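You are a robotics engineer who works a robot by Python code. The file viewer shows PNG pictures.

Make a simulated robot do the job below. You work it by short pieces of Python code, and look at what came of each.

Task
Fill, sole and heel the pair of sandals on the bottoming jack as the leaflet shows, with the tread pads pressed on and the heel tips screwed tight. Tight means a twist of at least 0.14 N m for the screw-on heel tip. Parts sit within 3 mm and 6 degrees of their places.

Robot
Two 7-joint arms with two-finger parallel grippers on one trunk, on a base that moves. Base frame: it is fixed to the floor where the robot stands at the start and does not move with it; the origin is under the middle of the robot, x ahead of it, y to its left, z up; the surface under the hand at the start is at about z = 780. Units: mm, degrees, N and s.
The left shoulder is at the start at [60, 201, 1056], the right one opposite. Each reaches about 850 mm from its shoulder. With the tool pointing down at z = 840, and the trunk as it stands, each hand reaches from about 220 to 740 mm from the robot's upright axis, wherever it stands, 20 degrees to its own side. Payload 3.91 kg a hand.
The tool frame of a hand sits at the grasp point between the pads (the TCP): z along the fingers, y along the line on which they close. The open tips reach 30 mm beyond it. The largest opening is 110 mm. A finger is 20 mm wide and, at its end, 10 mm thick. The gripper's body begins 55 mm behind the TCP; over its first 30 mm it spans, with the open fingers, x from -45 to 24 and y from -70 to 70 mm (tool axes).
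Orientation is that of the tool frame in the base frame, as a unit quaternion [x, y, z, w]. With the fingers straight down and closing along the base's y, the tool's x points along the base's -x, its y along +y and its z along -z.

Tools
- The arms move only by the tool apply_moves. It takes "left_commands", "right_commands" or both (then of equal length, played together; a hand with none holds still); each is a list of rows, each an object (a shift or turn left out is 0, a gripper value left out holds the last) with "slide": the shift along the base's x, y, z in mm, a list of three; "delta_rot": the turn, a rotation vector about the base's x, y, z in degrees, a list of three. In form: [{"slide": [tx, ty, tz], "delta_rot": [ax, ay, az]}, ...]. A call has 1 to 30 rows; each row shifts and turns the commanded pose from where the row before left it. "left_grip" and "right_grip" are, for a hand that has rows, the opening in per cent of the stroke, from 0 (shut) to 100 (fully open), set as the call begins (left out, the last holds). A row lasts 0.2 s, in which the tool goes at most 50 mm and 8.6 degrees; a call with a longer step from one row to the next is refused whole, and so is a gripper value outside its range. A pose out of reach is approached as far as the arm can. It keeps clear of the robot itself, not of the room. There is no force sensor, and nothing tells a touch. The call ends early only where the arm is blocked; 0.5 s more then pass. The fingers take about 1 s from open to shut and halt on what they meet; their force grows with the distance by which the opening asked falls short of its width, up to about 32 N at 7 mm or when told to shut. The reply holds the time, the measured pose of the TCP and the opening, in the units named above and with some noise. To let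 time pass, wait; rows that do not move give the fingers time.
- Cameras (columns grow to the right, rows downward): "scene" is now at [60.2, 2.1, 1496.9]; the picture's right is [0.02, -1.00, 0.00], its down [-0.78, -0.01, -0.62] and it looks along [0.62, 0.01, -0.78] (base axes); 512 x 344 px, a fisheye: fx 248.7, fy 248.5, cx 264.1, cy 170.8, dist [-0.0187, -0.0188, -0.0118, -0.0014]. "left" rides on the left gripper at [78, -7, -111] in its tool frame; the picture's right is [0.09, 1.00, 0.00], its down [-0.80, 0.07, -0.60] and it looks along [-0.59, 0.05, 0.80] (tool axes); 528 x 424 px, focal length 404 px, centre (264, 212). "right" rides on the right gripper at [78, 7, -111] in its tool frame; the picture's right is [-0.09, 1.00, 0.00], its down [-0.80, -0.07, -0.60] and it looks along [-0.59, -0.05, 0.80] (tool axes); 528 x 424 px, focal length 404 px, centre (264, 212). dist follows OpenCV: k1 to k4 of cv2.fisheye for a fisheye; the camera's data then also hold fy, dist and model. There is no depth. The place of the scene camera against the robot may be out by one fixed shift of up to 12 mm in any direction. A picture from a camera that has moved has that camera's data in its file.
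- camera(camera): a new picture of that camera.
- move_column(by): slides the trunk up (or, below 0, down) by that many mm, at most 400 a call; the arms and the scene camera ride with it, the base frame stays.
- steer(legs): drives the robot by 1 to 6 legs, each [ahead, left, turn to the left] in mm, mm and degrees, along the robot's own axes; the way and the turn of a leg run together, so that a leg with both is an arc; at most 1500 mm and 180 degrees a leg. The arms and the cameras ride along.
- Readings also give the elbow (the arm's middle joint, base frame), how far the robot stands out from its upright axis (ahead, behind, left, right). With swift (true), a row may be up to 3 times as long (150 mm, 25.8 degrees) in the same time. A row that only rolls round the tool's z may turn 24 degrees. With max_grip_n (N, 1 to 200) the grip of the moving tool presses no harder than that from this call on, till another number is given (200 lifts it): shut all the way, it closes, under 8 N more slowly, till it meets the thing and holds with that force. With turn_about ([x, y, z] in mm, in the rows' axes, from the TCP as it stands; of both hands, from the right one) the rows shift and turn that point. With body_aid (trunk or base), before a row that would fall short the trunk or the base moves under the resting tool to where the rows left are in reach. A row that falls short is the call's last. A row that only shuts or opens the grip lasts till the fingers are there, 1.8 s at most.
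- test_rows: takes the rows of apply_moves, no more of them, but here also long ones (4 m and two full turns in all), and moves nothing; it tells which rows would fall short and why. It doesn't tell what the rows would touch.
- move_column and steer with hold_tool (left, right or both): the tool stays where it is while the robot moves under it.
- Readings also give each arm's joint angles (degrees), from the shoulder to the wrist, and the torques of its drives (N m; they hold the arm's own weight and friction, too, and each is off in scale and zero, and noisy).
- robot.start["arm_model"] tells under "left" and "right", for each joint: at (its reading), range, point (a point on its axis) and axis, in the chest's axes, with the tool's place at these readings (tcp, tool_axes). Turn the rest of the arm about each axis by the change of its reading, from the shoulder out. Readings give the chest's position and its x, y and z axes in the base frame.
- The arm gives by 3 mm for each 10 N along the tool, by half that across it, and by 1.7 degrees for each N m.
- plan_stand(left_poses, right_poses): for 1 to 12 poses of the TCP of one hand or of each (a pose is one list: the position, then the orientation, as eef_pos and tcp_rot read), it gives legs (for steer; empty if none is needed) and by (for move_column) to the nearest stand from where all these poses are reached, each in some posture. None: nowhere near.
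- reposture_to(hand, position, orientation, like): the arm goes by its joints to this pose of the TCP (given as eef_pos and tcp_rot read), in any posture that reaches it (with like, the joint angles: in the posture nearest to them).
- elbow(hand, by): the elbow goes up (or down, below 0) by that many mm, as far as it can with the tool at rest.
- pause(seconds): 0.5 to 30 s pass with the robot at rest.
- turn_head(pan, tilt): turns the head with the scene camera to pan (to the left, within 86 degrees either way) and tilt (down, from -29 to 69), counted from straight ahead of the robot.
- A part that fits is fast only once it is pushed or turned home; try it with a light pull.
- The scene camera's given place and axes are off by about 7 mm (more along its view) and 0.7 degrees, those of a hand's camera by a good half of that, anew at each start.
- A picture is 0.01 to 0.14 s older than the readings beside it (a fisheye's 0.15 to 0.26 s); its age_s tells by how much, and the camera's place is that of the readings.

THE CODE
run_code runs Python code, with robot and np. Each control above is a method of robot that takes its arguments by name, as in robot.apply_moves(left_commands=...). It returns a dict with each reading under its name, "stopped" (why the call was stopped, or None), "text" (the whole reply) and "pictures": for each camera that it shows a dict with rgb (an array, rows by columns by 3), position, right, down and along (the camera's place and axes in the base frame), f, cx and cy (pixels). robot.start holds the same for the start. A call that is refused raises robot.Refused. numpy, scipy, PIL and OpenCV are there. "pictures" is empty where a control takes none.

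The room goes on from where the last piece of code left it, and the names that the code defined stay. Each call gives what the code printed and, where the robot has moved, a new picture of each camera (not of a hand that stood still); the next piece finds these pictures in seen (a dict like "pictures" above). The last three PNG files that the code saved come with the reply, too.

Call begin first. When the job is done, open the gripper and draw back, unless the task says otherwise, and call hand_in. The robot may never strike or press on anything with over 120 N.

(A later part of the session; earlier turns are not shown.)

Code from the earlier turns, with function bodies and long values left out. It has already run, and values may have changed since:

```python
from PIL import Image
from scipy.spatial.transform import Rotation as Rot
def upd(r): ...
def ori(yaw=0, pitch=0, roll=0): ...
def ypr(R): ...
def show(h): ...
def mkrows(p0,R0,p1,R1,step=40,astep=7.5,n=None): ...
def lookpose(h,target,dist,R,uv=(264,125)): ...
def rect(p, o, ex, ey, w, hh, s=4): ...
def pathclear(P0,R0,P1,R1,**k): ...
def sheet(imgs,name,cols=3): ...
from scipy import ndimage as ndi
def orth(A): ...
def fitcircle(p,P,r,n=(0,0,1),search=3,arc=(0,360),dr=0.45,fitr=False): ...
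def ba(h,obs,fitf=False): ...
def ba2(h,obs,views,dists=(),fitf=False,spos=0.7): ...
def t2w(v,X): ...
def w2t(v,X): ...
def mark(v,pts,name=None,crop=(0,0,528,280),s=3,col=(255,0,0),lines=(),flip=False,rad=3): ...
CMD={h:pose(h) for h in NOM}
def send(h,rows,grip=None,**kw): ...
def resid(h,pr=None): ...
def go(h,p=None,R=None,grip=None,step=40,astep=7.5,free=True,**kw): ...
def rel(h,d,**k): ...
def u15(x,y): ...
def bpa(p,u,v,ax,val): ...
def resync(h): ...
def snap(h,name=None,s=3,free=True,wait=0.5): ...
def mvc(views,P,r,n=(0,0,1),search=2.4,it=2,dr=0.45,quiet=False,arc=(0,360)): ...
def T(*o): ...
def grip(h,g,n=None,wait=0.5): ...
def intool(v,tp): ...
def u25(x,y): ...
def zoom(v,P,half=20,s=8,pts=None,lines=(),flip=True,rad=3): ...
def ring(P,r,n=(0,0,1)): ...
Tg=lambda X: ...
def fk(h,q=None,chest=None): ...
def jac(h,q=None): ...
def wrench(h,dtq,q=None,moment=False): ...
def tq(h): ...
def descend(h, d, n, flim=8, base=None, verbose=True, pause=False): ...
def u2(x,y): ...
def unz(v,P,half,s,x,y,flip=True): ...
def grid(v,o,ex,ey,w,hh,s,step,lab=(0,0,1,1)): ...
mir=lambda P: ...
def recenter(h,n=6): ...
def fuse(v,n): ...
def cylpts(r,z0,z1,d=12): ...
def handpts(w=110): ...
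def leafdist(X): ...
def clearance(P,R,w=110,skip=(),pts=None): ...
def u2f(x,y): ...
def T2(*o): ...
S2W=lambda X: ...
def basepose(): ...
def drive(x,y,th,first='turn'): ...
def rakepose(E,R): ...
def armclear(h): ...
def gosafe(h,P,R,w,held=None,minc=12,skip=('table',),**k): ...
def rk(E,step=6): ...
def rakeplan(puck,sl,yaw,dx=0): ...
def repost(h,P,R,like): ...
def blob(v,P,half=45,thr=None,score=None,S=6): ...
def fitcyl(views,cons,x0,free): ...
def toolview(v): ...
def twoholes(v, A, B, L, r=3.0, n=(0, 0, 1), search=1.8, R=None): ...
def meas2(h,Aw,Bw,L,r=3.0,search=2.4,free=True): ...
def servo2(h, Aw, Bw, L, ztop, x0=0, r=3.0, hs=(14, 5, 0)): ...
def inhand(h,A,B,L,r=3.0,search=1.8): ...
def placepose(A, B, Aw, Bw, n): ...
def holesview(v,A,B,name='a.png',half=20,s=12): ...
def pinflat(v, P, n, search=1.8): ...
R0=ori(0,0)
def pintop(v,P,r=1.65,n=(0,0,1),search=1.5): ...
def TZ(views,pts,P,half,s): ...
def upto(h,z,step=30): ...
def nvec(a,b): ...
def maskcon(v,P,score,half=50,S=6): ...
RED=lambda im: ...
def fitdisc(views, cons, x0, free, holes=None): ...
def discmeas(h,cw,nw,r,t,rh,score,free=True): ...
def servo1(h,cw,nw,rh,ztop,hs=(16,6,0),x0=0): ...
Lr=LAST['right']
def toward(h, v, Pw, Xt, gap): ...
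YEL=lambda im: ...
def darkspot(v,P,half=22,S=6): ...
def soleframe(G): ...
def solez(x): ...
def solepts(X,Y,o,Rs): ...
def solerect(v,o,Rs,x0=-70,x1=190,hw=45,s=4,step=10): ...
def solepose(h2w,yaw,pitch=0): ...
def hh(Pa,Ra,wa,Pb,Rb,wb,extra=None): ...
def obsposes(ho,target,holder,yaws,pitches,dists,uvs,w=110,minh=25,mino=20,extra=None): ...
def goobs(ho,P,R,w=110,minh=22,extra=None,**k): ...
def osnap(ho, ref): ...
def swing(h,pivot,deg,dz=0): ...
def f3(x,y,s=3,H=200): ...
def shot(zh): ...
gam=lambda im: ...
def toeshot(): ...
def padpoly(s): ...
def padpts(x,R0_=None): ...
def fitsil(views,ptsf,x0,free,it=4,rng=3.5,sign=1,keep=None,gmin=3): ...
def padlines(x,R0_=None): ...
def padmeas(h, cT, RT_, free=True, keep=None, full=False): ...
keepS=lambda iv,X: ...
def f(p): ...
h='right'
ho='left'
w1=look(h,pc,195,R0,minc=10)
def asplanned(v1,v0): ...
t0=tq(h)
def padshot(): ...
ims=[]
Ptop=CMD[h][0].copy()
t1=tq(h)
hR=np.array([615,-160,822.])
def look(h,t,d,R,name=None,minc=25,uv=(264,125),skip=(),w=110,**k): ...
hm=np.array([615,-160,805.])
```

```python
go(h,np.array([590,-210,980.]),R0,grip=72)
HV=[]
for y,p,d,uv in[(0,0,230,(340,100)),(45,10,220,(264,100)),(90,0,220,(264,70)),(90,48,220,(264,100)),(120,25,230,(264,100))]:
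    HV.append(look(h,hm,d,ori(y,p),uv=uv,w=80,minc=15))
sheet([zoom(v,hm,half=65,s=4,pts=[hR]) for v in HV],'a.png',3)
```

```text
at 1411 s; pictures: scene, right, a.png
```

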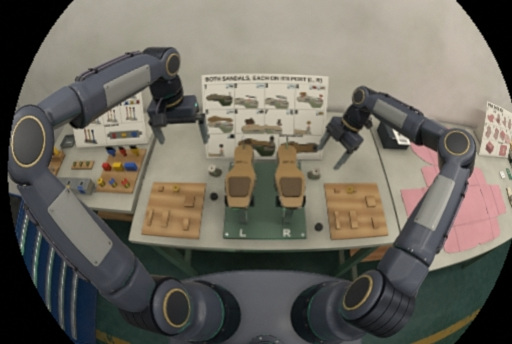

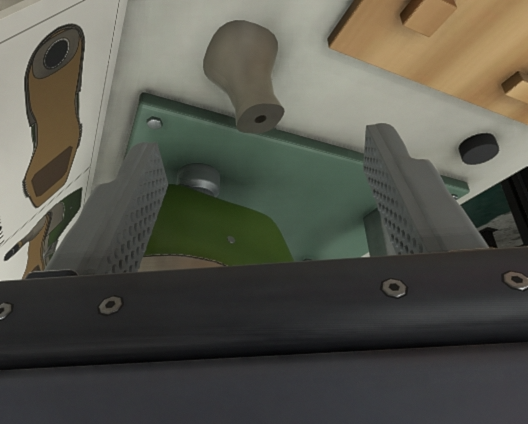

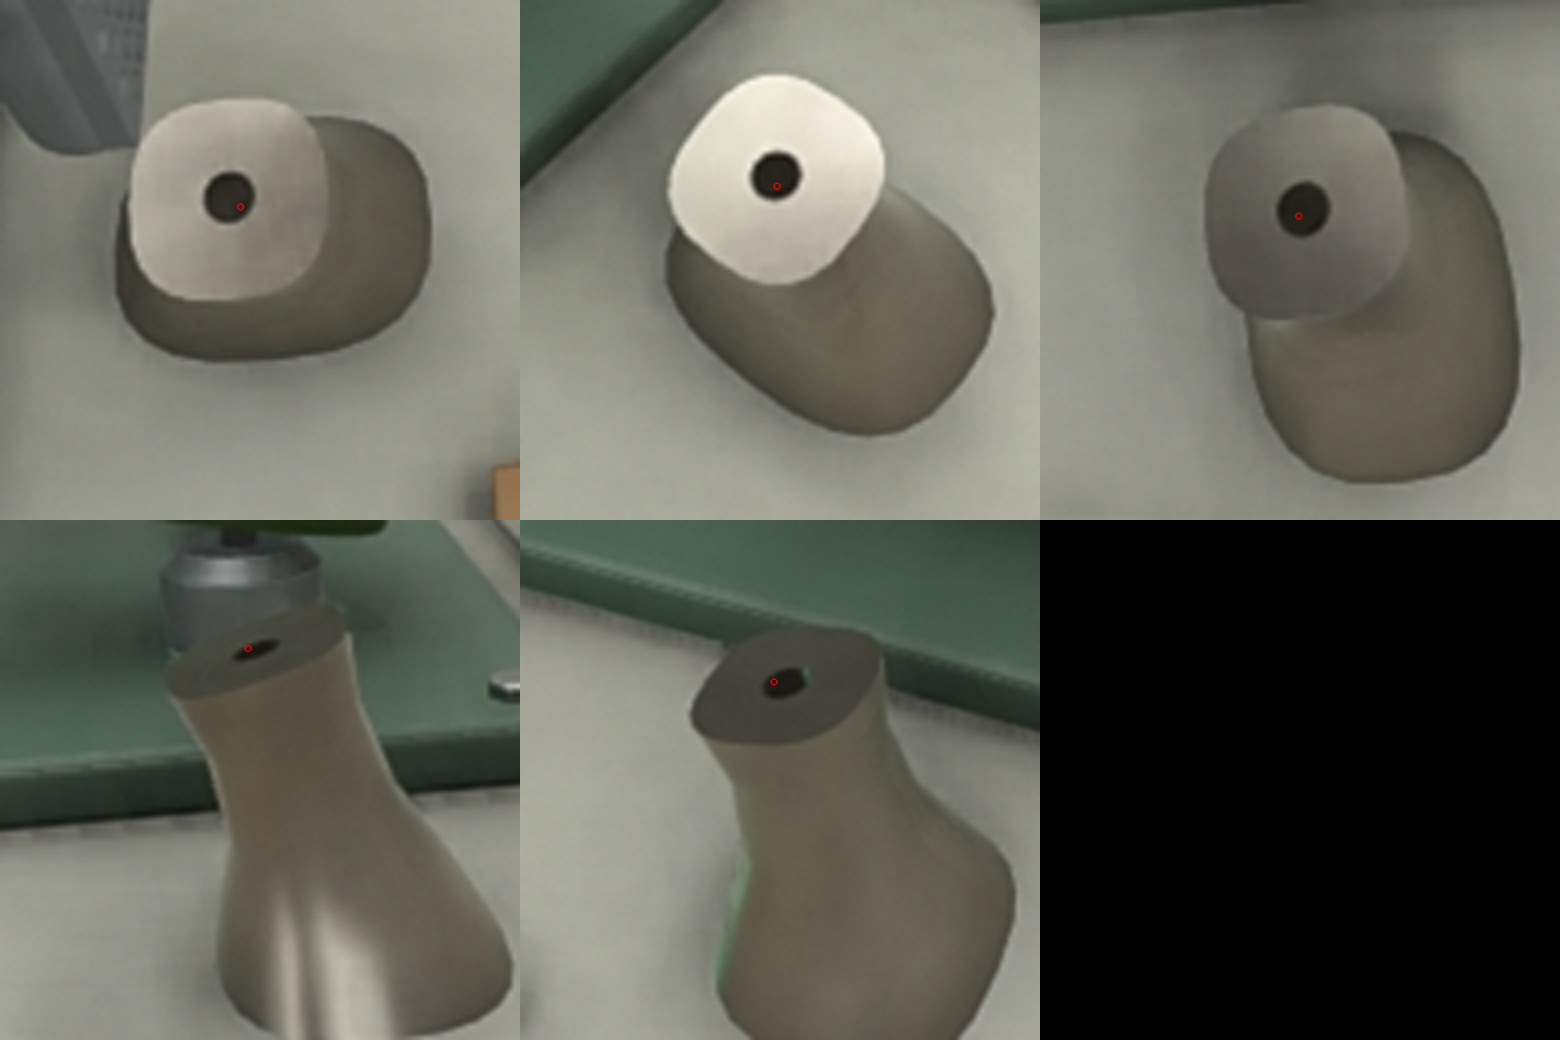

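```python
def squircle(a,b,n,N=48):
    t=np.linspace(0,2*np.pi,N,endpoint=False); r=(abs(np.cos(t)/a)**n+abs(np.sin(t)/b)**n)**(-1/n); return np.c_[r*np.cos(t),r*np.sin(t),np.zeros(N)]
def hrot(x,R0_=None):
    R=Rot.from_euler('ZYX',x[3:6],degrees=True); return R if R0_ is None else R0_*R
def toppts(x,R0_=None): return x[:3]+hrot(x,R0_).apply(squircle(x[6],x[7],x[8]))
c=TZ(HV,[(230,197),(776,175),(1303,208),(255,649),(785,683)],hm,65,4)
x=np.array([*c,0,-15,0,12,12,2.8])
for k in range(2): x,e,n=fitsil(HV,toppts,x,list(range(9)),sign=0,rng=2.5,gmin=1.5); print(x,e,n)
xHR=x.copy(); nb=hrot(x).apply([0,0,1]); print(nb)
for v in HV[:3]: print(fitcircle(v,c,3.1,nb,search=.8,fitr=True))
sheet([zoom(v,c,half=35,s=7,pts=[x[:3]],lines=[toppts(x)[list(range(48))+[0]]]) for v in HV],'a.png',3)
Rh=hrot(x)
sheet([grid(HV[3],c+Rh.apply([-35,0,10]),Rh.apply([1,0,0]),Rh.apply([0,0,-1]),70,65,10,5,lab=(-35,10,1,-1)),grid(HV[0],(660,-130,780.3),(0,-1,0),(-1,0,0),65,65,10,5,lab=(-130,660,-1,-1))],'b.png',2)
```

```text
[ 616.12 -158.87  821.53] [0.5, 0.2, 0.5, 0.1, 0.3]
[ 616.28 -158.68  821.37    0.76  -15.57   -0.23   12.43   12.48    2.7 ] 0.26 222
[ 616.27 -158.69  821.38    0.91  -15.5    -0.24   12.43   12.48    2.7 ] 0.26 222
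[-0.27 -0.    0.96]
(array([ 616.53, -158.47,  821.64]), np.float64(3.1912007543934413), np.float64(13.343290009640645))
(array([ 616.26, -158.76,  821.57]), np.float64(3.1223280763086327), np.float64(16.668064338940475))
(array([ 615.65, -159.05,  821.4 ]), np.float64(3.2227881855884055), np.float64(10.688097898238876))
at 1411 s; pictures: a.png, b.png
```

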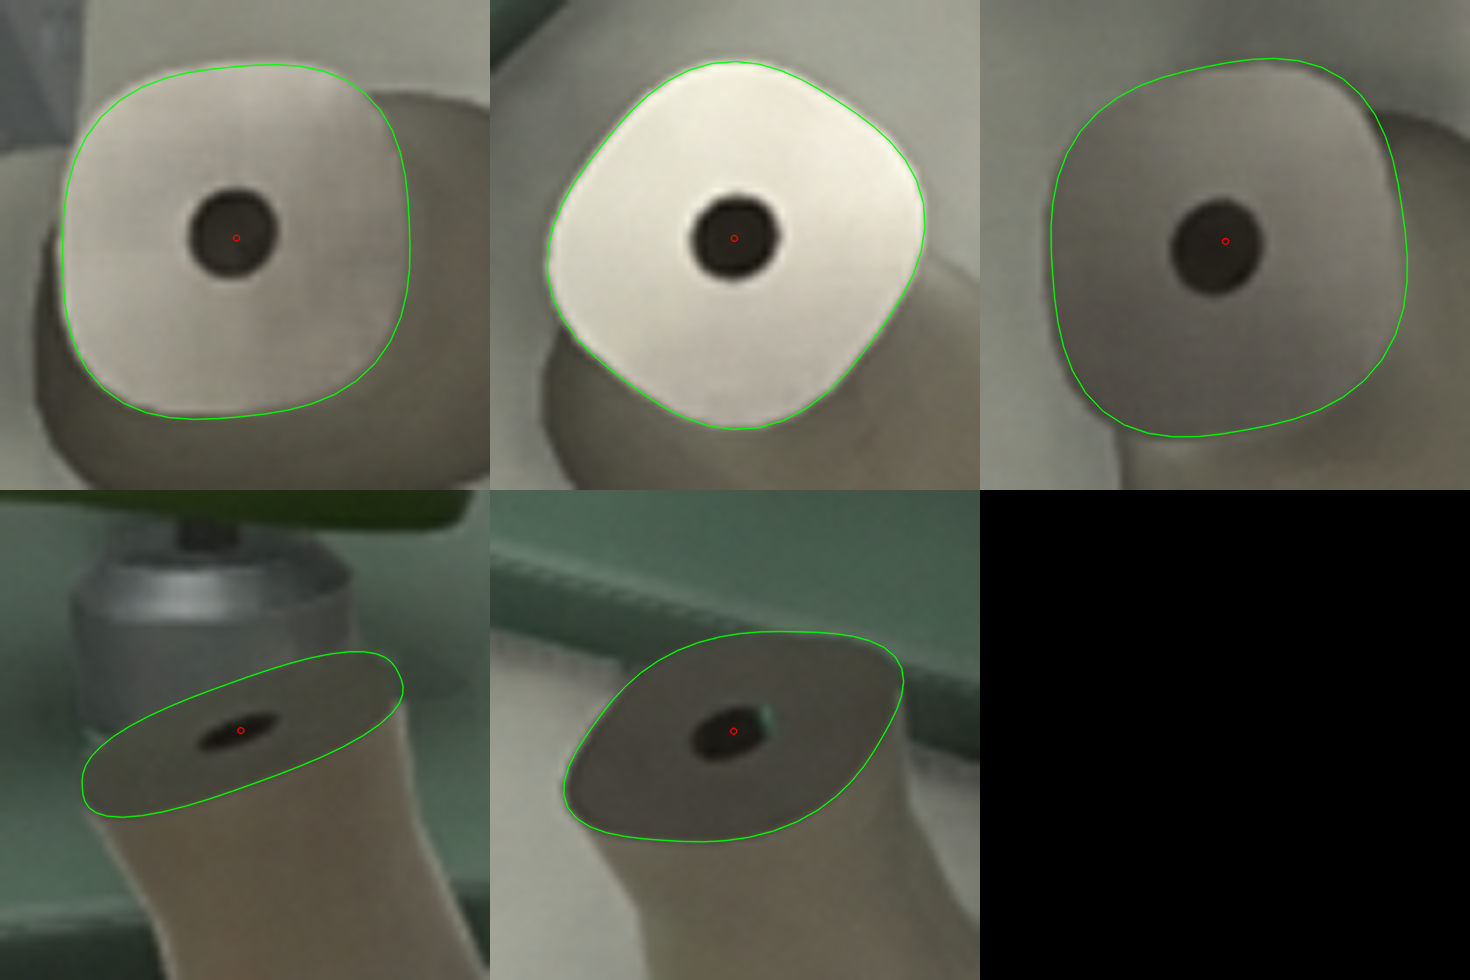

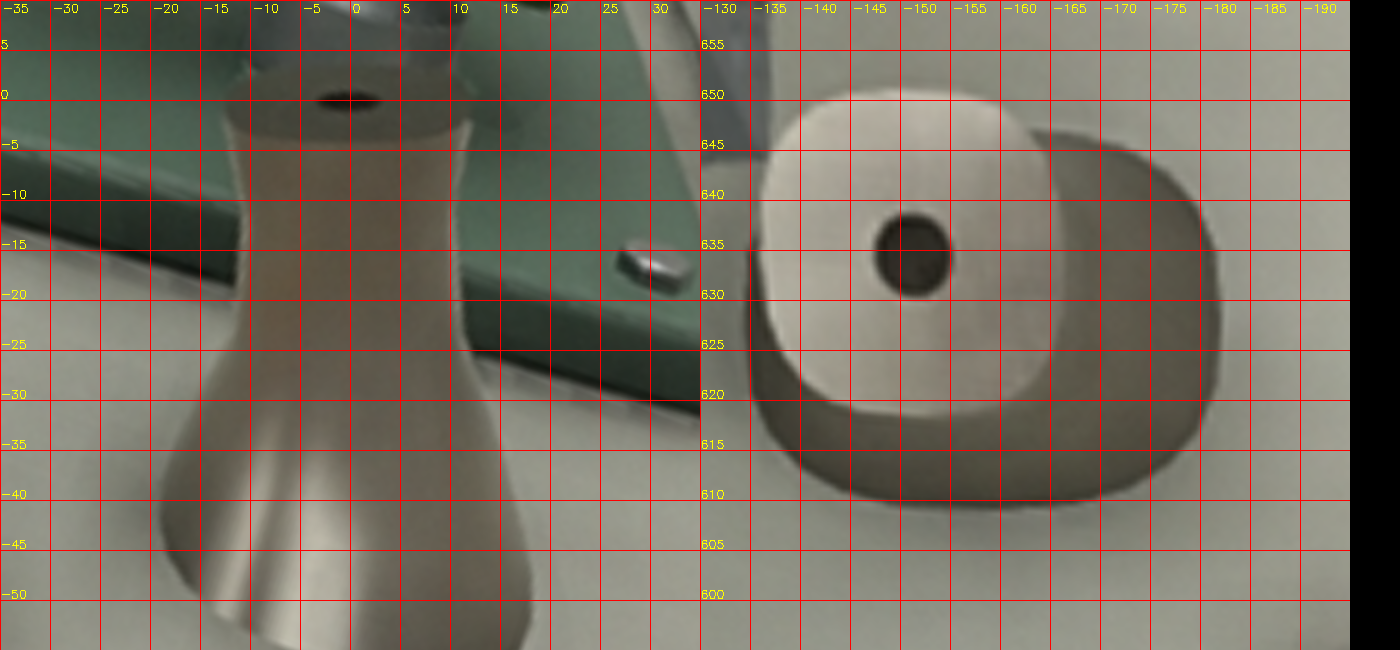

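```python
xb0=np.array([627.7,-158.6,780.3,0.9,0,0,19.2,23.7,2.7])
xB,e,n=fitsil(HV,lambda y:np.vstack([toppts(y),toppts(xHR)]),xb0,[0,1,3,6,7,8],sign=1,rng=2.5,keep=lambda iv,X:abs(X[2]-780.3)<.2); print(xB,e,n)
d=xHR[:3]-xB[:3]; print(d,np.linalg.norm(d),np.degrees(np.arctan2(-d[0],d[2])),np.degrees(np.arctan2(d[1],d[2])))
for v in HV:
    xa,_,_=fitsil([v],toppts,xHR,[0,1],sign=0,rng=2.,gmin=1.5); xb_,_,n=fitsil([v],lambda y:np.vstack([toppts(y),toppts(xHR)]),xB,[0,1],sign=1,rng=2.,keep=lambda iv,X:abs(X[2]-780.3)<.2); print(xa[:3]-xb_[:3],n)
sheet([zoom(v,hm-[0,0,5],half=65,s=4,pts=[xHR[:3]],lines=[toppts(xHR),toppts(xB)]) for v in HV],'a.png',3)
sheet([grid(v,xHR[:3]+Rh.apply([0,35,10]),Rh.apply([0,-1,0]),Rh.apply([0,0,-1]),70,65,10,5,lab=(35,10,-1,-1)) for v in HV[4:5]],'b.png',2)
```

```text
[ 627.47 -158.56  780.3     0.14    0.      0.     18.65   23.81    2.73] 0.32 144
[-11.19  -0.13  41.08] 42.579308293118636 15.23809686894 -0.17501766897016718
[-11.17  -0.05  41.08] 33
[-11.14  -0.18  41.08] 27
[-11.31  -0.2   41.08] 34
[-11.35  -0.57  41.08] 23
[-11.24  -0.24  41.08] 29
at 1411 s; pictures: a.png, b.png
```

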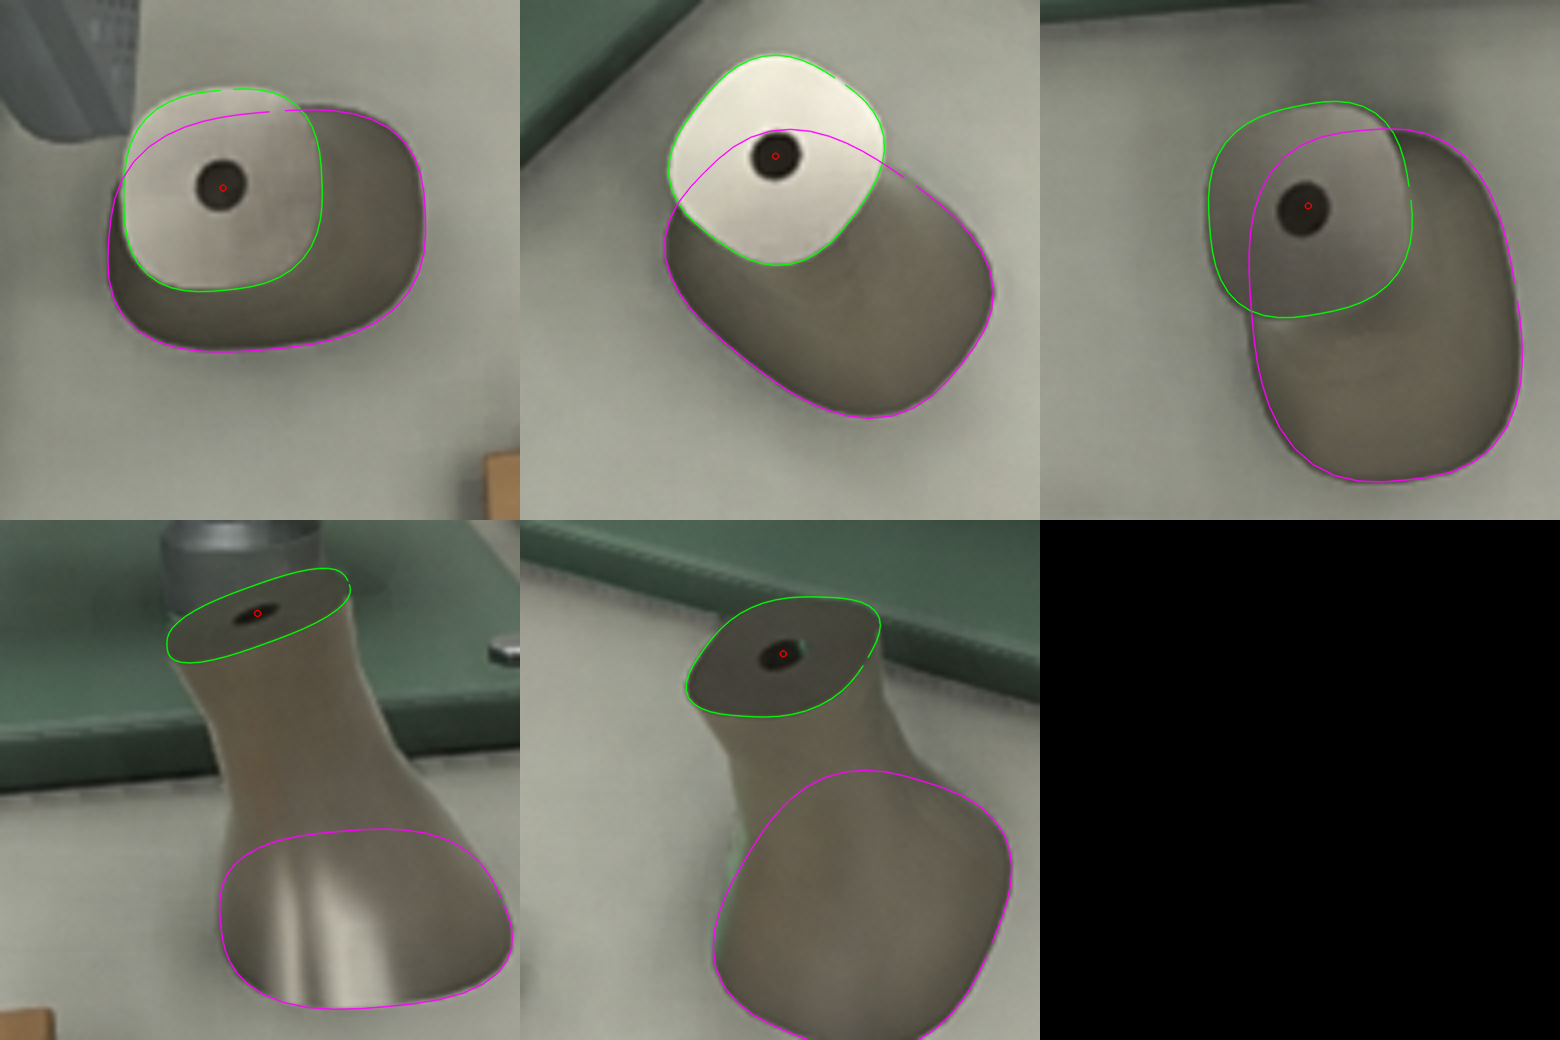

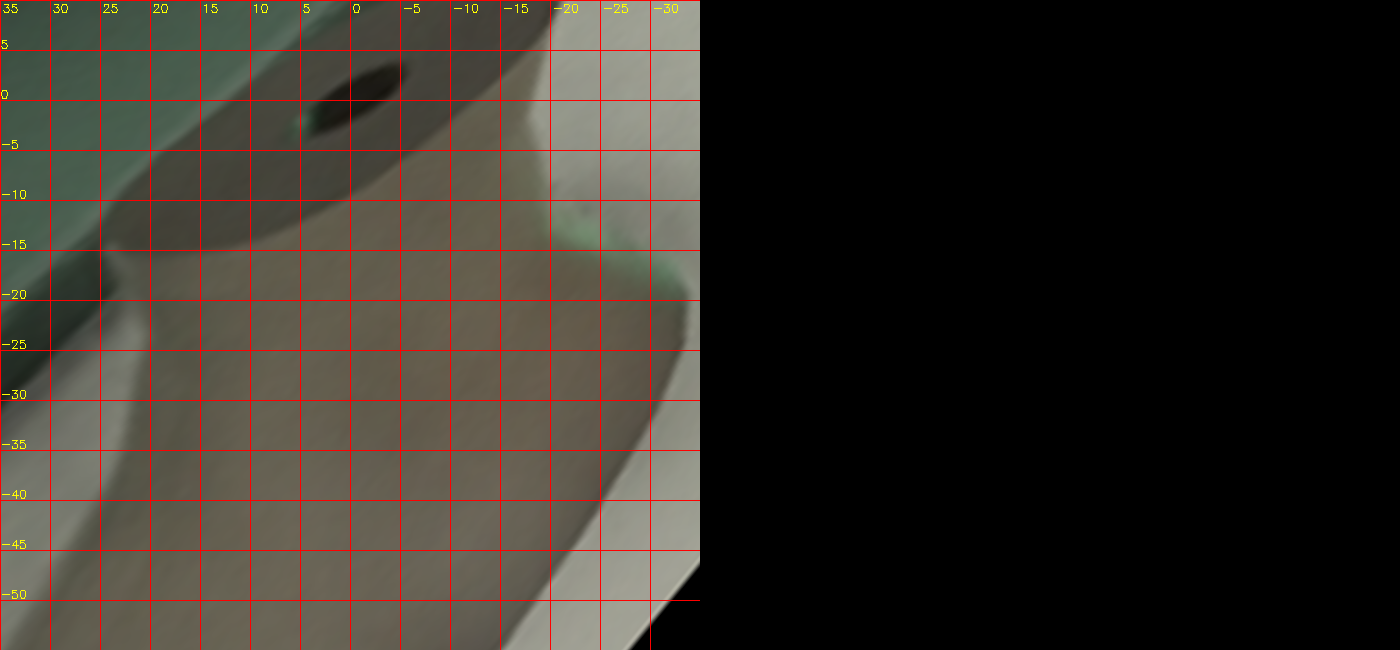

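```python
TOPS=np.array([12.43,12.48,2.7]); BASES=np.array([18.65,23.81,2.73]); HL=42.58; HT=15.25
BASEP=Rot.from_euler('y',HT,degrees=True).apply(squircle(*BASES))+[0,0,-HL]
TOPP=squircle(*TOPS)
def heelpts(x,R0_=None): return x[:3]+hrot(x,R0_).apply(np.vstack([TOPP,BASEP]))
def heelfit(views,c,Rh,full=True,keep=None):
    # top face outline and hole first, then the tilt from the base outline
    x=np.array([*c,0,0,0.]); tp=lambda y:y[:3]+hrot(y,Rh).apply(TOPP)
    x,e1,n1=fitsil(views,tp,x,[0,1,2,3],sign=0,rng=3,gmin=1.5,keep=keep)
    if full:
        R1=hrot(x,Rh); kb=lambda iv,X:(R1.inv().apply(X-x[:3])[2]<-HL+6.5) and (keep is None or keep(iv,X))
        x,e2,n2=fitsil(views,lambda y:heelpts(y,Rh),x,[3,4,5],sign=0,rng=3,keep=kb,gmin=1.5)
        print('heel',x,e1,n1,e2,n2)
    else: print('heel',x,e1,n1)
    return x
def heellines(x,Rh): X=heelpts(x,Rh); return [X[list(range(48))+[0]],X[list(range(48,96))+[48]]]
Rhw=Rot.from_euler('ZYX',[0.5,-HT,0.1],degrees=True); cw=xHR[:3].copy()
Rg=Rhw*R0; RTh=R0.inv(); zax=Rg.apply([0,0,1])
gosafe(h,np.array([590,-185,930.]),ori(20,15),80,minc=15,grip=35)
print(pathclear(*CMD[h],cw-zax*55,Rg,w=38),clearance(cw-zax*13,Rg,w=38,skip=('heelR',)))
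gosafe(h,cw-zax*55,Rg,38,minc=5); v=snap(h); x=heelfit([toolview(v)],w2t(v,cw),RTh)
mark(toolview(v),[x[:3]],'a.png',flip=True,s=4,crop=(170,30,360,220),lines=heellines(x,RTh)); show(h)
```

```text
(15.0, 'wbR') (13.8, 'jack')
heel [ 1.1   0.08 56.05 -0.21  0.49 -0.21] 0.07 45 0.1 32
right pos [ 602.76 -157.04  874.3 ] ypr [ 0.62 15.32 -0.  ] w 38.9 q [-8.2, 39.3, -3.5, 106.5, -44.4, 27.0, 41.4]
at 1417 s; pictures: scene, right, a.png
```

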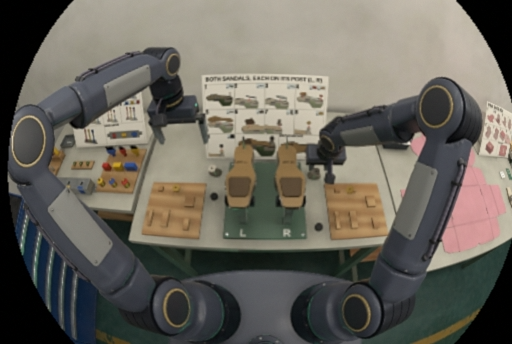

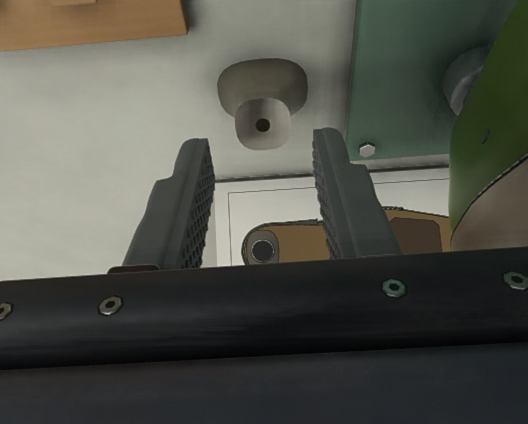

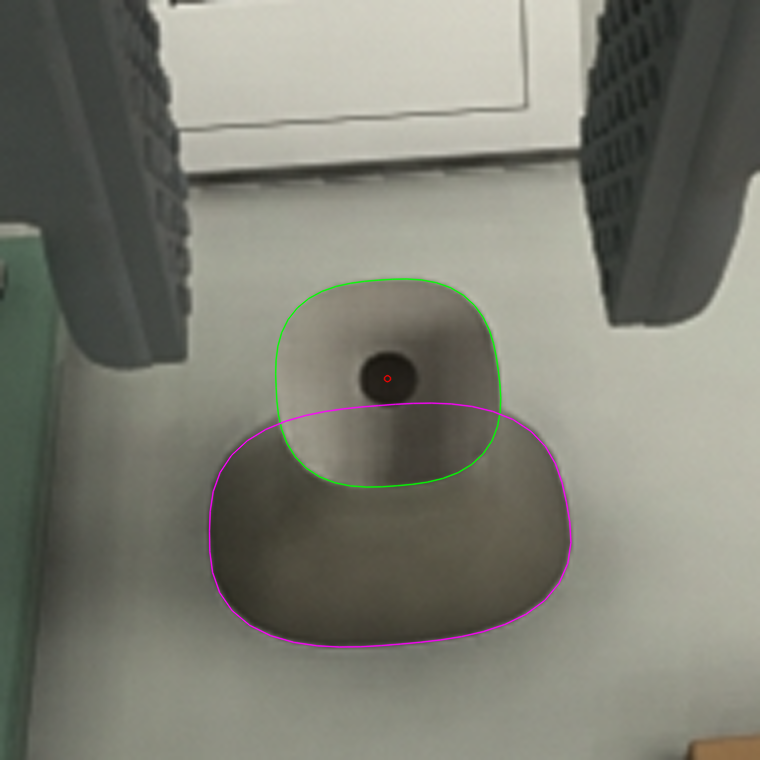

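```python
P,R=CMD[h]; go(h,P+R.apply((x[:3]-[0,0,32])*[.6,1,1]),R,step=8)
v=snap(h); x=heelfit([toolview(v)],[0.3,0,32],RTh)
P,R=CMD[h]; t0=tq(h); go(h,P+R.apply((x[:3]-[0,0,19])*[.7,.7,1]),R,step=5)
ok=descend(h,zax*2,3,flim=4,base=t0); assert ok
v=snap(h); x1=heelfit([toolview(v)],[0,0,13],RTh); im1=mark(toolview(v),[x1[:3]],None,flip=True,s=4,crop=(170,50,360,240),lines=heellines(x1,RTh))
print(grip(h,0,n=7,wait=1.2)); print(grip(h,0,n=25,wait=.6))
rel(h,-zax*15,step=5)
keepH=lambda iv,X:abs(X[0])>7 and abs(X[1])<16
v=snap(h); xh=heelfit([toolview(v)],x1[:3],RTh,keep=keepH)
sheet([im1,mark(toolview(v),[xh[:3]],None,flip=True,s=4,crop=(170,50,360,240),lines=heellines(xh,RTh))],'a.png',2)
```

```text
heel [-0.24 -0.3  32.4  -0.17  0.54 -0.08] 0.09 46 0.14 41
[ 611.71 -158.89  836.25] res [ 1.94  1.2  -1.45] F [-0.  -0.1  0.1]
[ 612.24 -158.88  834.32] res [0.47 0.7  0.78] F [-0.3 -0.2  0.3]
[ 612.76 -158.87  832.39] res [0.79 1.22 0.11] F [-0.3 -0.   0.2]
heel [ 0.49  0.09 12.79 -0.08  0.57 -0.1 ] 0.1 47 0.14 46
24.1
23.3
heel [ 3.56  0.15  6.96  0.34 -0.89 -1.56] 0.24 27 0.1 22
at 1428 s; pictures: scene, right, a.png
```

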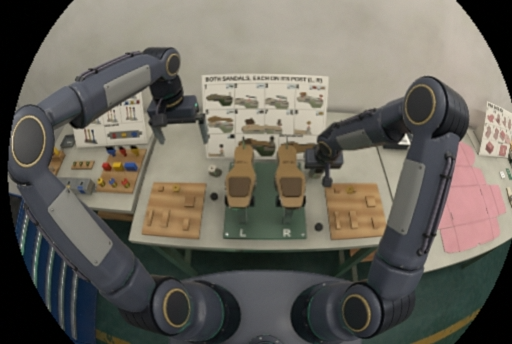

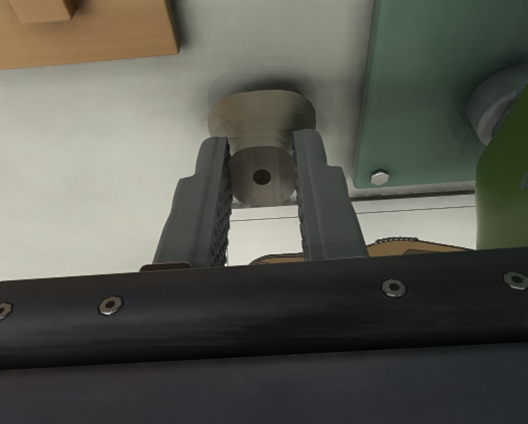

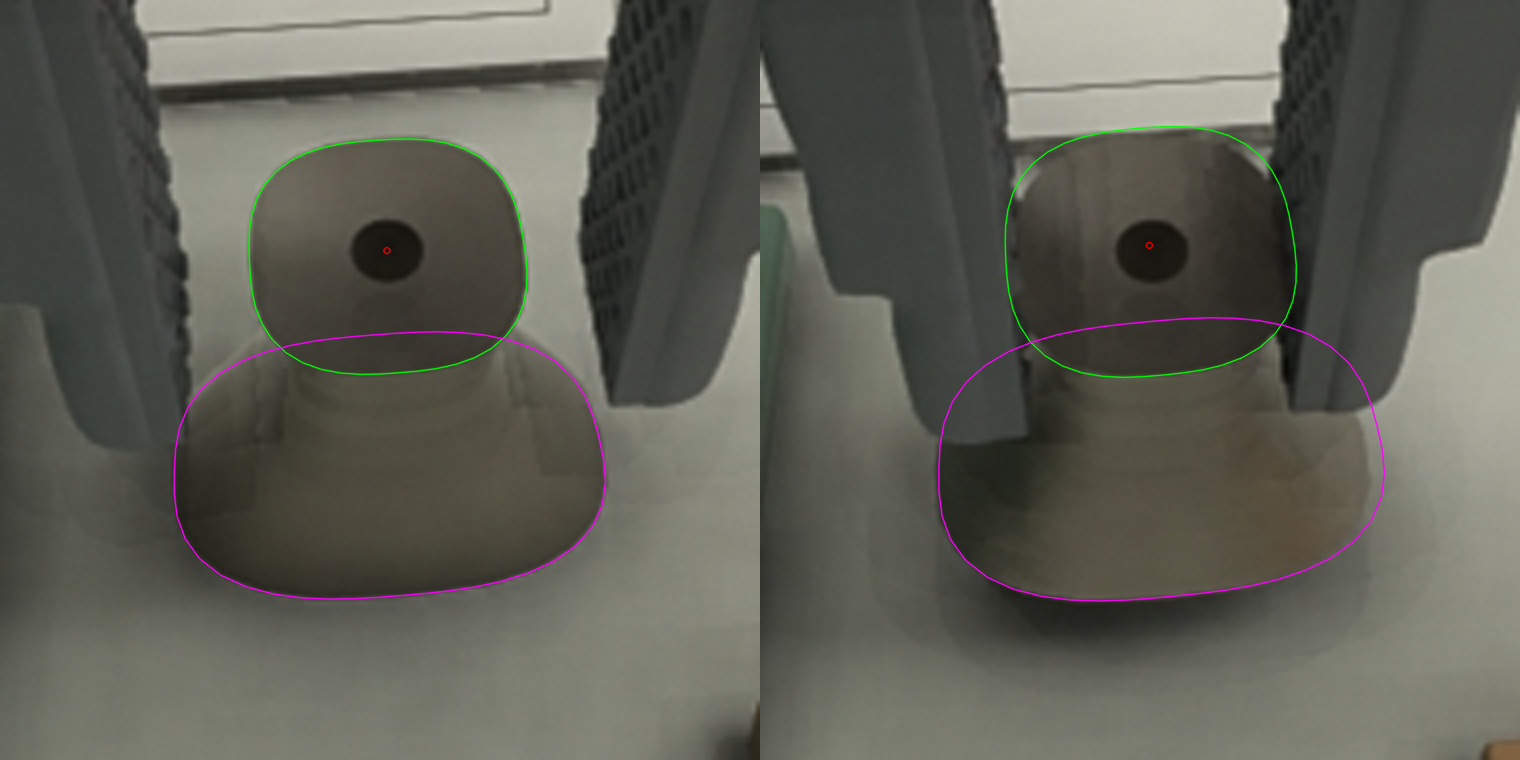

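```python
c=fitcircle(toolview(v),[0.5,-0.3,12.8],3.2,search=1)[0]; print(c)
xh=np.array([*c,-0.1,0.55,-0.1]); Rin=hrot(xh,RTh)
heldH=heelpts(xh,RTh); topT=xh[:3].copy(); botT=topT+Rin.apply([0,0,-HL]); print(topT,botT)
rel(h,[0,-25,40],step=15); go(h,np.array([600,-190,1050.]),R0)
bt=Lr['bolt'].copy(); yawS=0.47
Rp=Rot.from_euler('ZY',[yawS,0.4],degrees=True)*Rin.inv(); Pp=bt-Rp.apply(botT); print(Pp,ypr(Rp))
print(gosafe(h,Pp+[27,0,30],Rp,24,held=heldH))
go(h,Pp+[27,0,5],Rp,step=10)
v0=snap(h); r=fitcircle(v0,bt,2.1,search=1.8,dr=.3); print(r,v0['res'])
tv=toolview(v0); print(fitcircle(tv,topT,3.2,search=1))
kb=lambda iv,X:X[0]>6 and X[2]>45
x2,e,n=fitsil([tv],lambda y:heelpts(y,RTh),xh,[3,4,5],sign=0,rng=2,keep=kb,gmin=1.5); print(x2,e,n)
sheet([zoom(v0,bt,half=24,s=15,lines=[ring(r[0],2.1)],pts=[bt,bt-[0,0,53]]),mark(tv,[topT],None,flip=True,s=3,crop=(150,0,380,240),lines=heellines(x2,RTh))],'a.png',2)
```

```text
[ 0.55 -0.37 12.8 ]
[ 0.55 -0.37 12.8 ] [ 0.96 -0.45 55.38]
[ 644.11  -52.84 1012.28] [0.57 0.15 0.1 ]
((54.3, 'boltR'), (29.8, 'boltR'))
(array([642.14, -54.51, 956.9 ]), 2.1, np.float64(7.10083927380011)) [ 1.04  2.42  0.2  -0.17  0.03  0.17]
(array([ 0.51, -0.37, 12.8 ]), 3.2, np.float64(10.598807831898627))
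[ 0.55 -0.37 12.8  -0.57  0.57  0.06] 0.14 31
at 1433 s; pictures: scene, right, a.png
```

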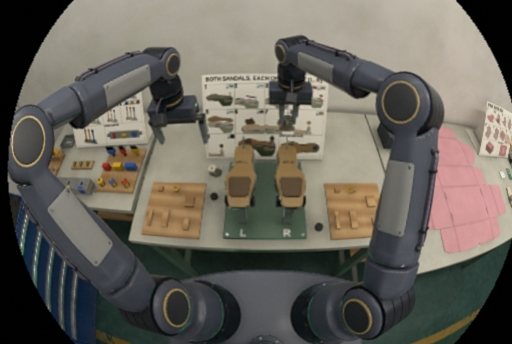

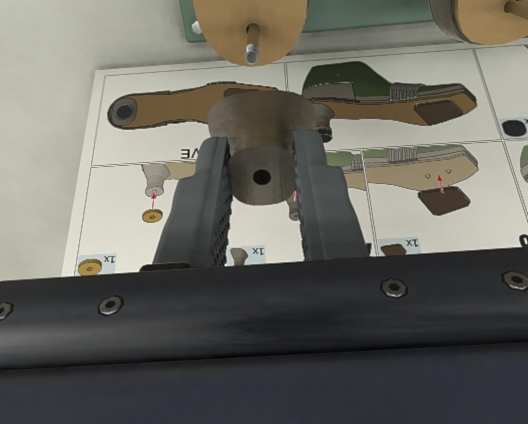

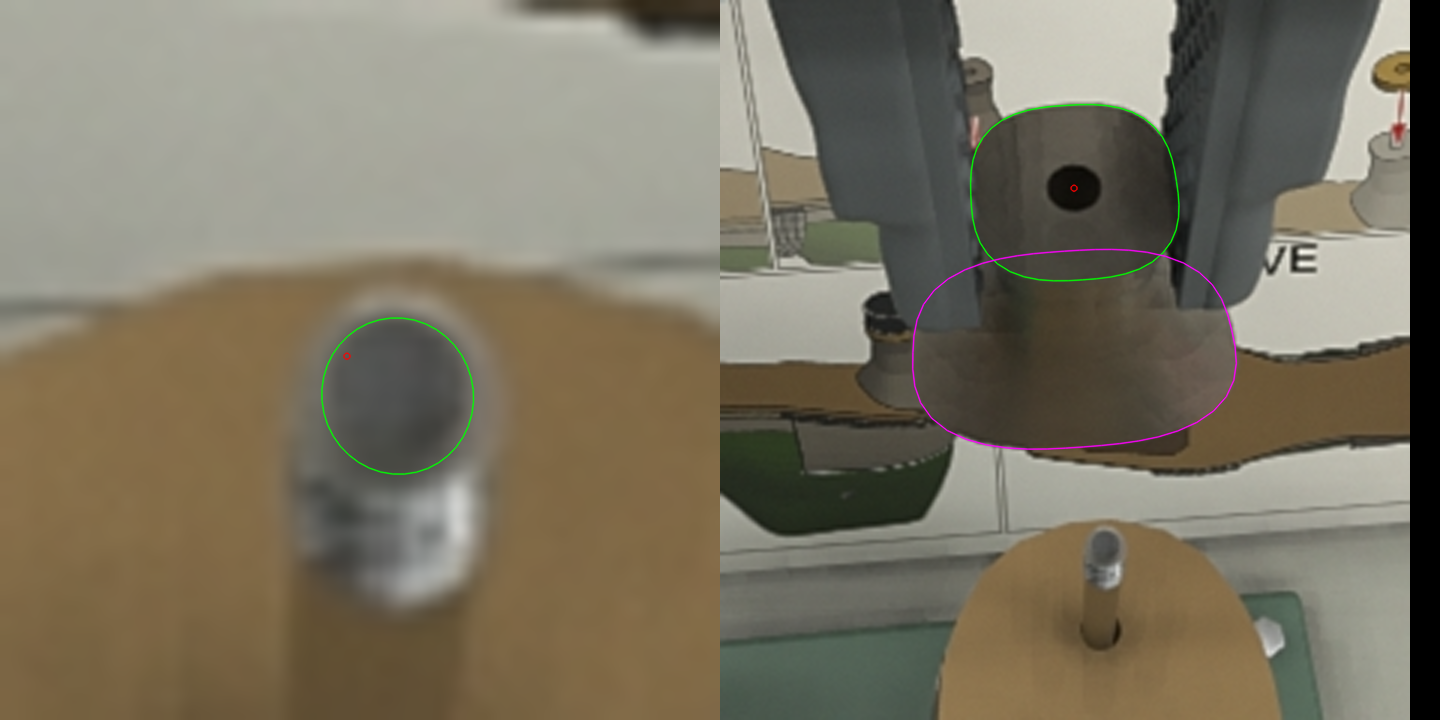

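```python
P1=toward(h,v0,r[0],botT,0); print(P1,Pp)
go(h,P1+[0,0,5],step=8); v1=snap(h)
ho='left'; tb=bt+[0,0,8]
res=obsposes(ho,tb,[(P1+[0,0,dz],Rp) for dz in(5,-25,-53)],(-90,-60),(55,62,68),(200,230,260),[(264,90)],extra=heldH,minh=18,mino=15)
for q in res: print(q, robot.test_rows(left_commands=mkrows(*CMD[ho],q[-1],ori(q[0],q[1]),n=1))['text'][:60])
```

```text
[ 642.51  -54.97 1012.17] [ 644.11  -52.84 1012.28]
(-90, 55, 230, (264, 90), 29, (59.6, 'waL'), 75, 92, 3, array([ 643.59,   33.21, 1026.72])) every row is in reach
(-90, 55, 260, (264, 90), 43, (58.9, 'waL'), 75, 92, 3, array([ 642.7 ,   62.14, 1034.61])) every row is in reach
(-90, 62, 200, (264, 90), 23, (41.9, 'waR'), 82, 92, 3, array([ 644.49,   10.43, 1011.42])) every row is in reach
(-90, 62, 230, (264, 90), 30, (50.8, 'waL'), 82, 92, 3, array([ 643.59,   40.1 , 1015.73])) every row is in reach
(-90, 62, 260, (264, 90), 48, (47.5, 'waL'), 82, 92, 3, array([ 642.7 ,   69.78, 1020.03])) every row is in reach
(-90, 68, 200, (264, 90), 28, (38.8, 'waR'), 88, 92, 4, array([ 644.49,   14.94, 1004.51])) every row is in reach
(-90, 68, 230, (264, 90), 32, (42.8, 'waL'), 88, 92, 4, array([ 643.59,   44.9 , 1005.69])) every row is in reach
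(-90, 68, 260, (264, 90), 52, (37.8, 'waL'), 88, 92, 4, array([ 642.7 ,   74.87, 1006.87])) every row is in reach
(-60, 55, 230, (264, 90), 23, (46.1, 'lastR'), 75, 122, 4, array([ 600.35,   21.78, 1026.72])) every row is in reach
(-60, 55, 260, (264, 90), 47, (47.6, 'lastR'), 75, 122, 4, array([ 585.11,   46.39, 1034.61])) every row is in reach
(-60, 62, 230, (264, 90), 27, (29.9, 'lastL'), 82, 122, 2, array([ 596.9 ,   27.75, 1015.73])) every row is in reach
(-60, 62, 260, (264, 90), 53, (37.3, 'lastR'), 82, 122, 2, array([ 581.29,   53.  , 1020.03])) every row is in reach
(-60, 68, 260, (264, 90), 57, (27.4, 'boltL'), 88, 122, 3, array([ 578.75,   57.41, 1006.87])) every row is in reach
at 1435 s; pictures: scene, right
```

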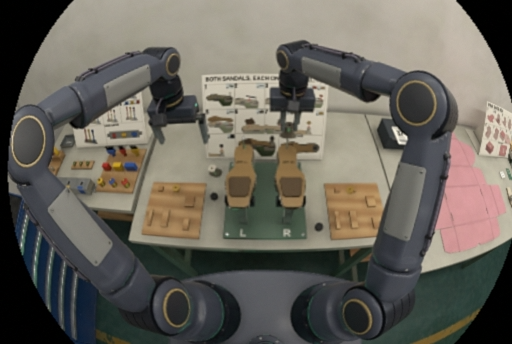

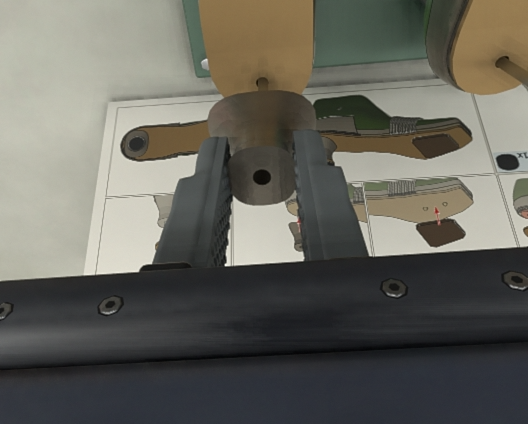

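```python
R=ori(-90,66)
goobs(ho,np.array([610,170,1060.]),ori(-90,45),extra=heldH)
print(goobs(ho,lookpose(ho,tb,232,R,(240,100)),R,extra=heldH,minh=20)); vo=snap(ho)
Xw=t2w(v1,heldH); bw=r[0]
Image.fromarray(gam(grid(vo,(672,-53.5,1012),(-1,0,0),(0,0,-1),60,110,10,5,lab=(672,1012,-1,-1)))).save('a.png'); print(t2w(v1,topT),t2w(v1,botT))
```

```text
44.0
[ 643.1   -54.84 1004.4 ] [642.78 -55.08 961.82]
at 1440 s; pictures: scene, left, a.png
```

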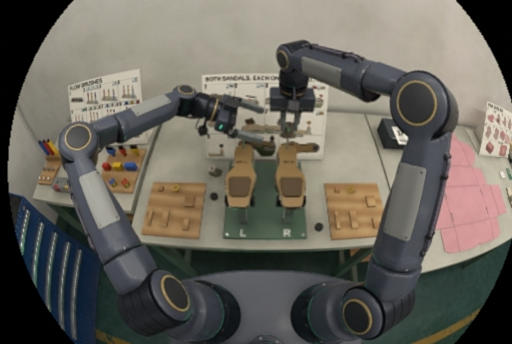

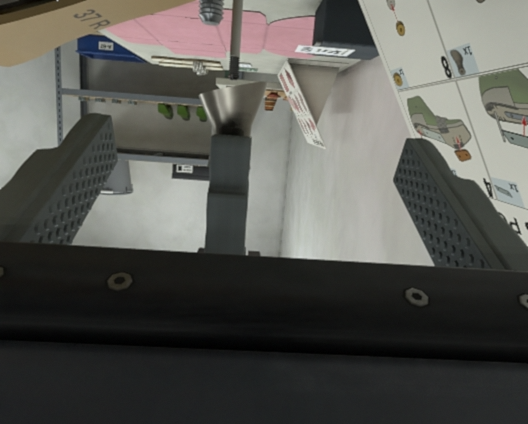

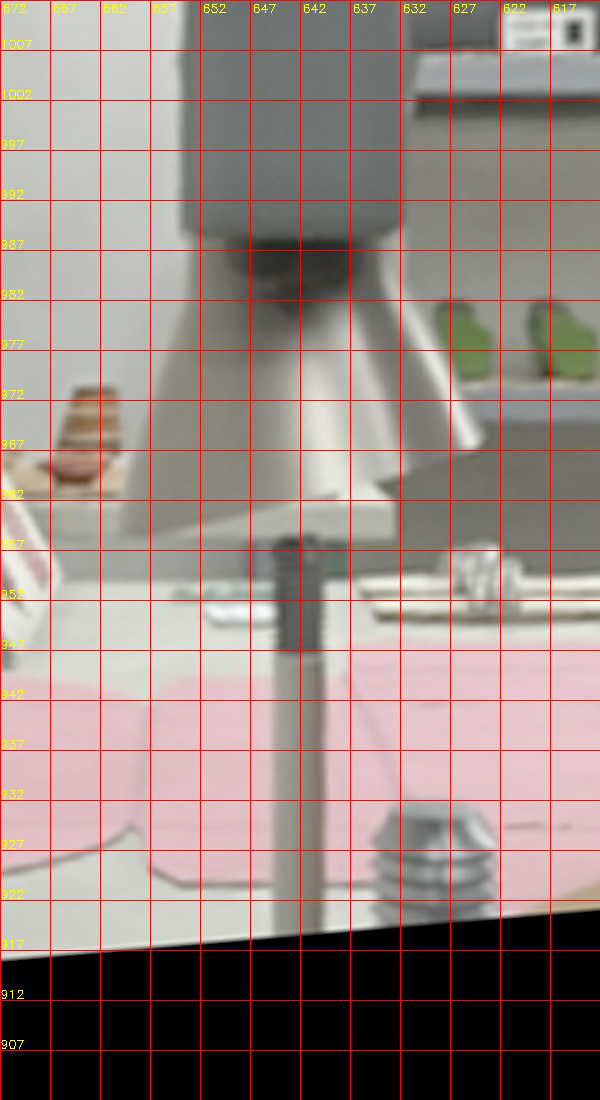

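```python
a=rect(vo,(667,-53.5,995),(-1,0,0),(0,0,-1),50,50,20).copy()
for zz in(986,983,980,977): 
    row=a[int((995-zz)*20)].mean(-1); g=np.abs(np.gradient(ndi.gaussian_filter1d(row,4))); print(zz,[round(667-i/20,2) for i in range(1,len(g)-1) if g[i]>g[i-1] and g[i]>=g[i+1] and g[i]>.45])
x0_=int((667-642.05)*20); a[:,x0_]=(255,0,0)
Image.fromarray(a).save('a.png')
```

```text
986 [653.2, 651.25, 649.3, 647.5, 635.75, 634.05, 632.4, 631.5]
983 [653.4, 650.85, 648.7, 644.3, 637.4, 633.45, 631.35]
980 [654.0, 640.5, 638.9, 636.1, 632.15, 631.65, 629.9, 629.55, 628.85, 624.4, 619.35, 617.9]
977 [655.1, 653.55, 644.3, 642.5, 642.05, 638.65, 638.1, 637.7, 635.4, 629.95, 628.4, 622.7, 618.75, 617.3]
at 1440 s; pictures: a.png
```

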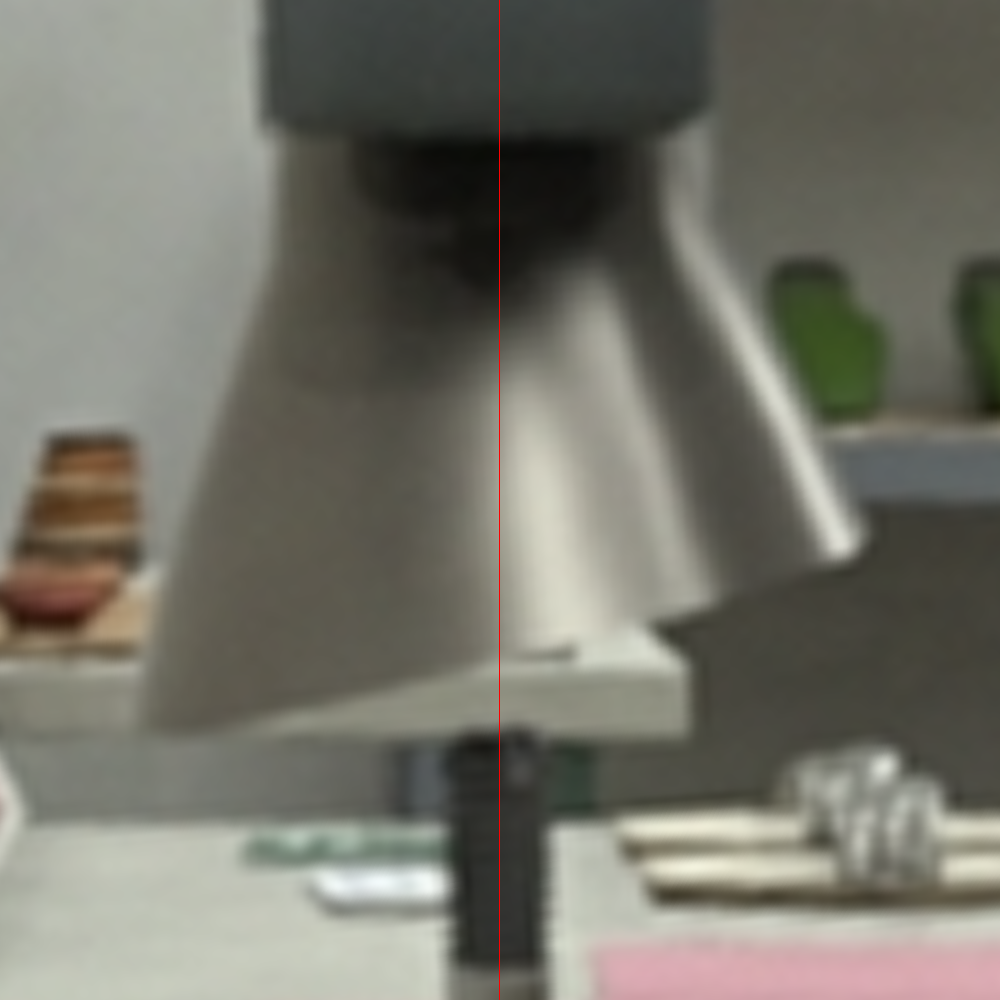

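```python
def tilt(h,Xt,rv,d=(0,0,0)):
    P,R=CMD[h]; c=P+R.apply(Xt); dR=Rot.from_rotvec(rv,degrees=True); go(h,c+d-(dR*R).apply(Xt),dR*R,free=False,step=3)
tilt(h,botT,[0,-0.6,0],[0.15,0,0]); v2=snap(h)
q=asplanned(v2,v0); Rq=v2['cmd'][1]*v0['cmd'][1].inv()
tp=(v0['tool'][0]+(v2['cmd'][0]-v0['cmd'][0]),Rq*v0['tool'][1]); tv=toolview(v2); q=dict(tv); q.pop('_f',None); q['position']=tp[0]+tp[1].apply(tv['position'])
for k in('right','down','along'): q[k]=tp[1].apply(tv[k])
oB=np.array([642.1,-54.5,903.9]); e15=np.array([np.cos(np.radians(15.25)),0,-np.sin(np.radians(15.25))])
sheet([grid(x,oB+e15*25+[0,35,0],(0,-1,0),-e15,70,60,10,5,lab=(35,25,-1,-1)) for x in(v0,q)],'a.png',2)
print(tp[0]+tp[1].apply(botT),tp[0]+tp[1].apply(topT),r[0])
```

```text
[642.29 -54.41 961.88] [ 642.16  -54.27 1004.46] [642.14 -54.51 956.9 ]
at 1442 s; pictures: scene, a.png
```

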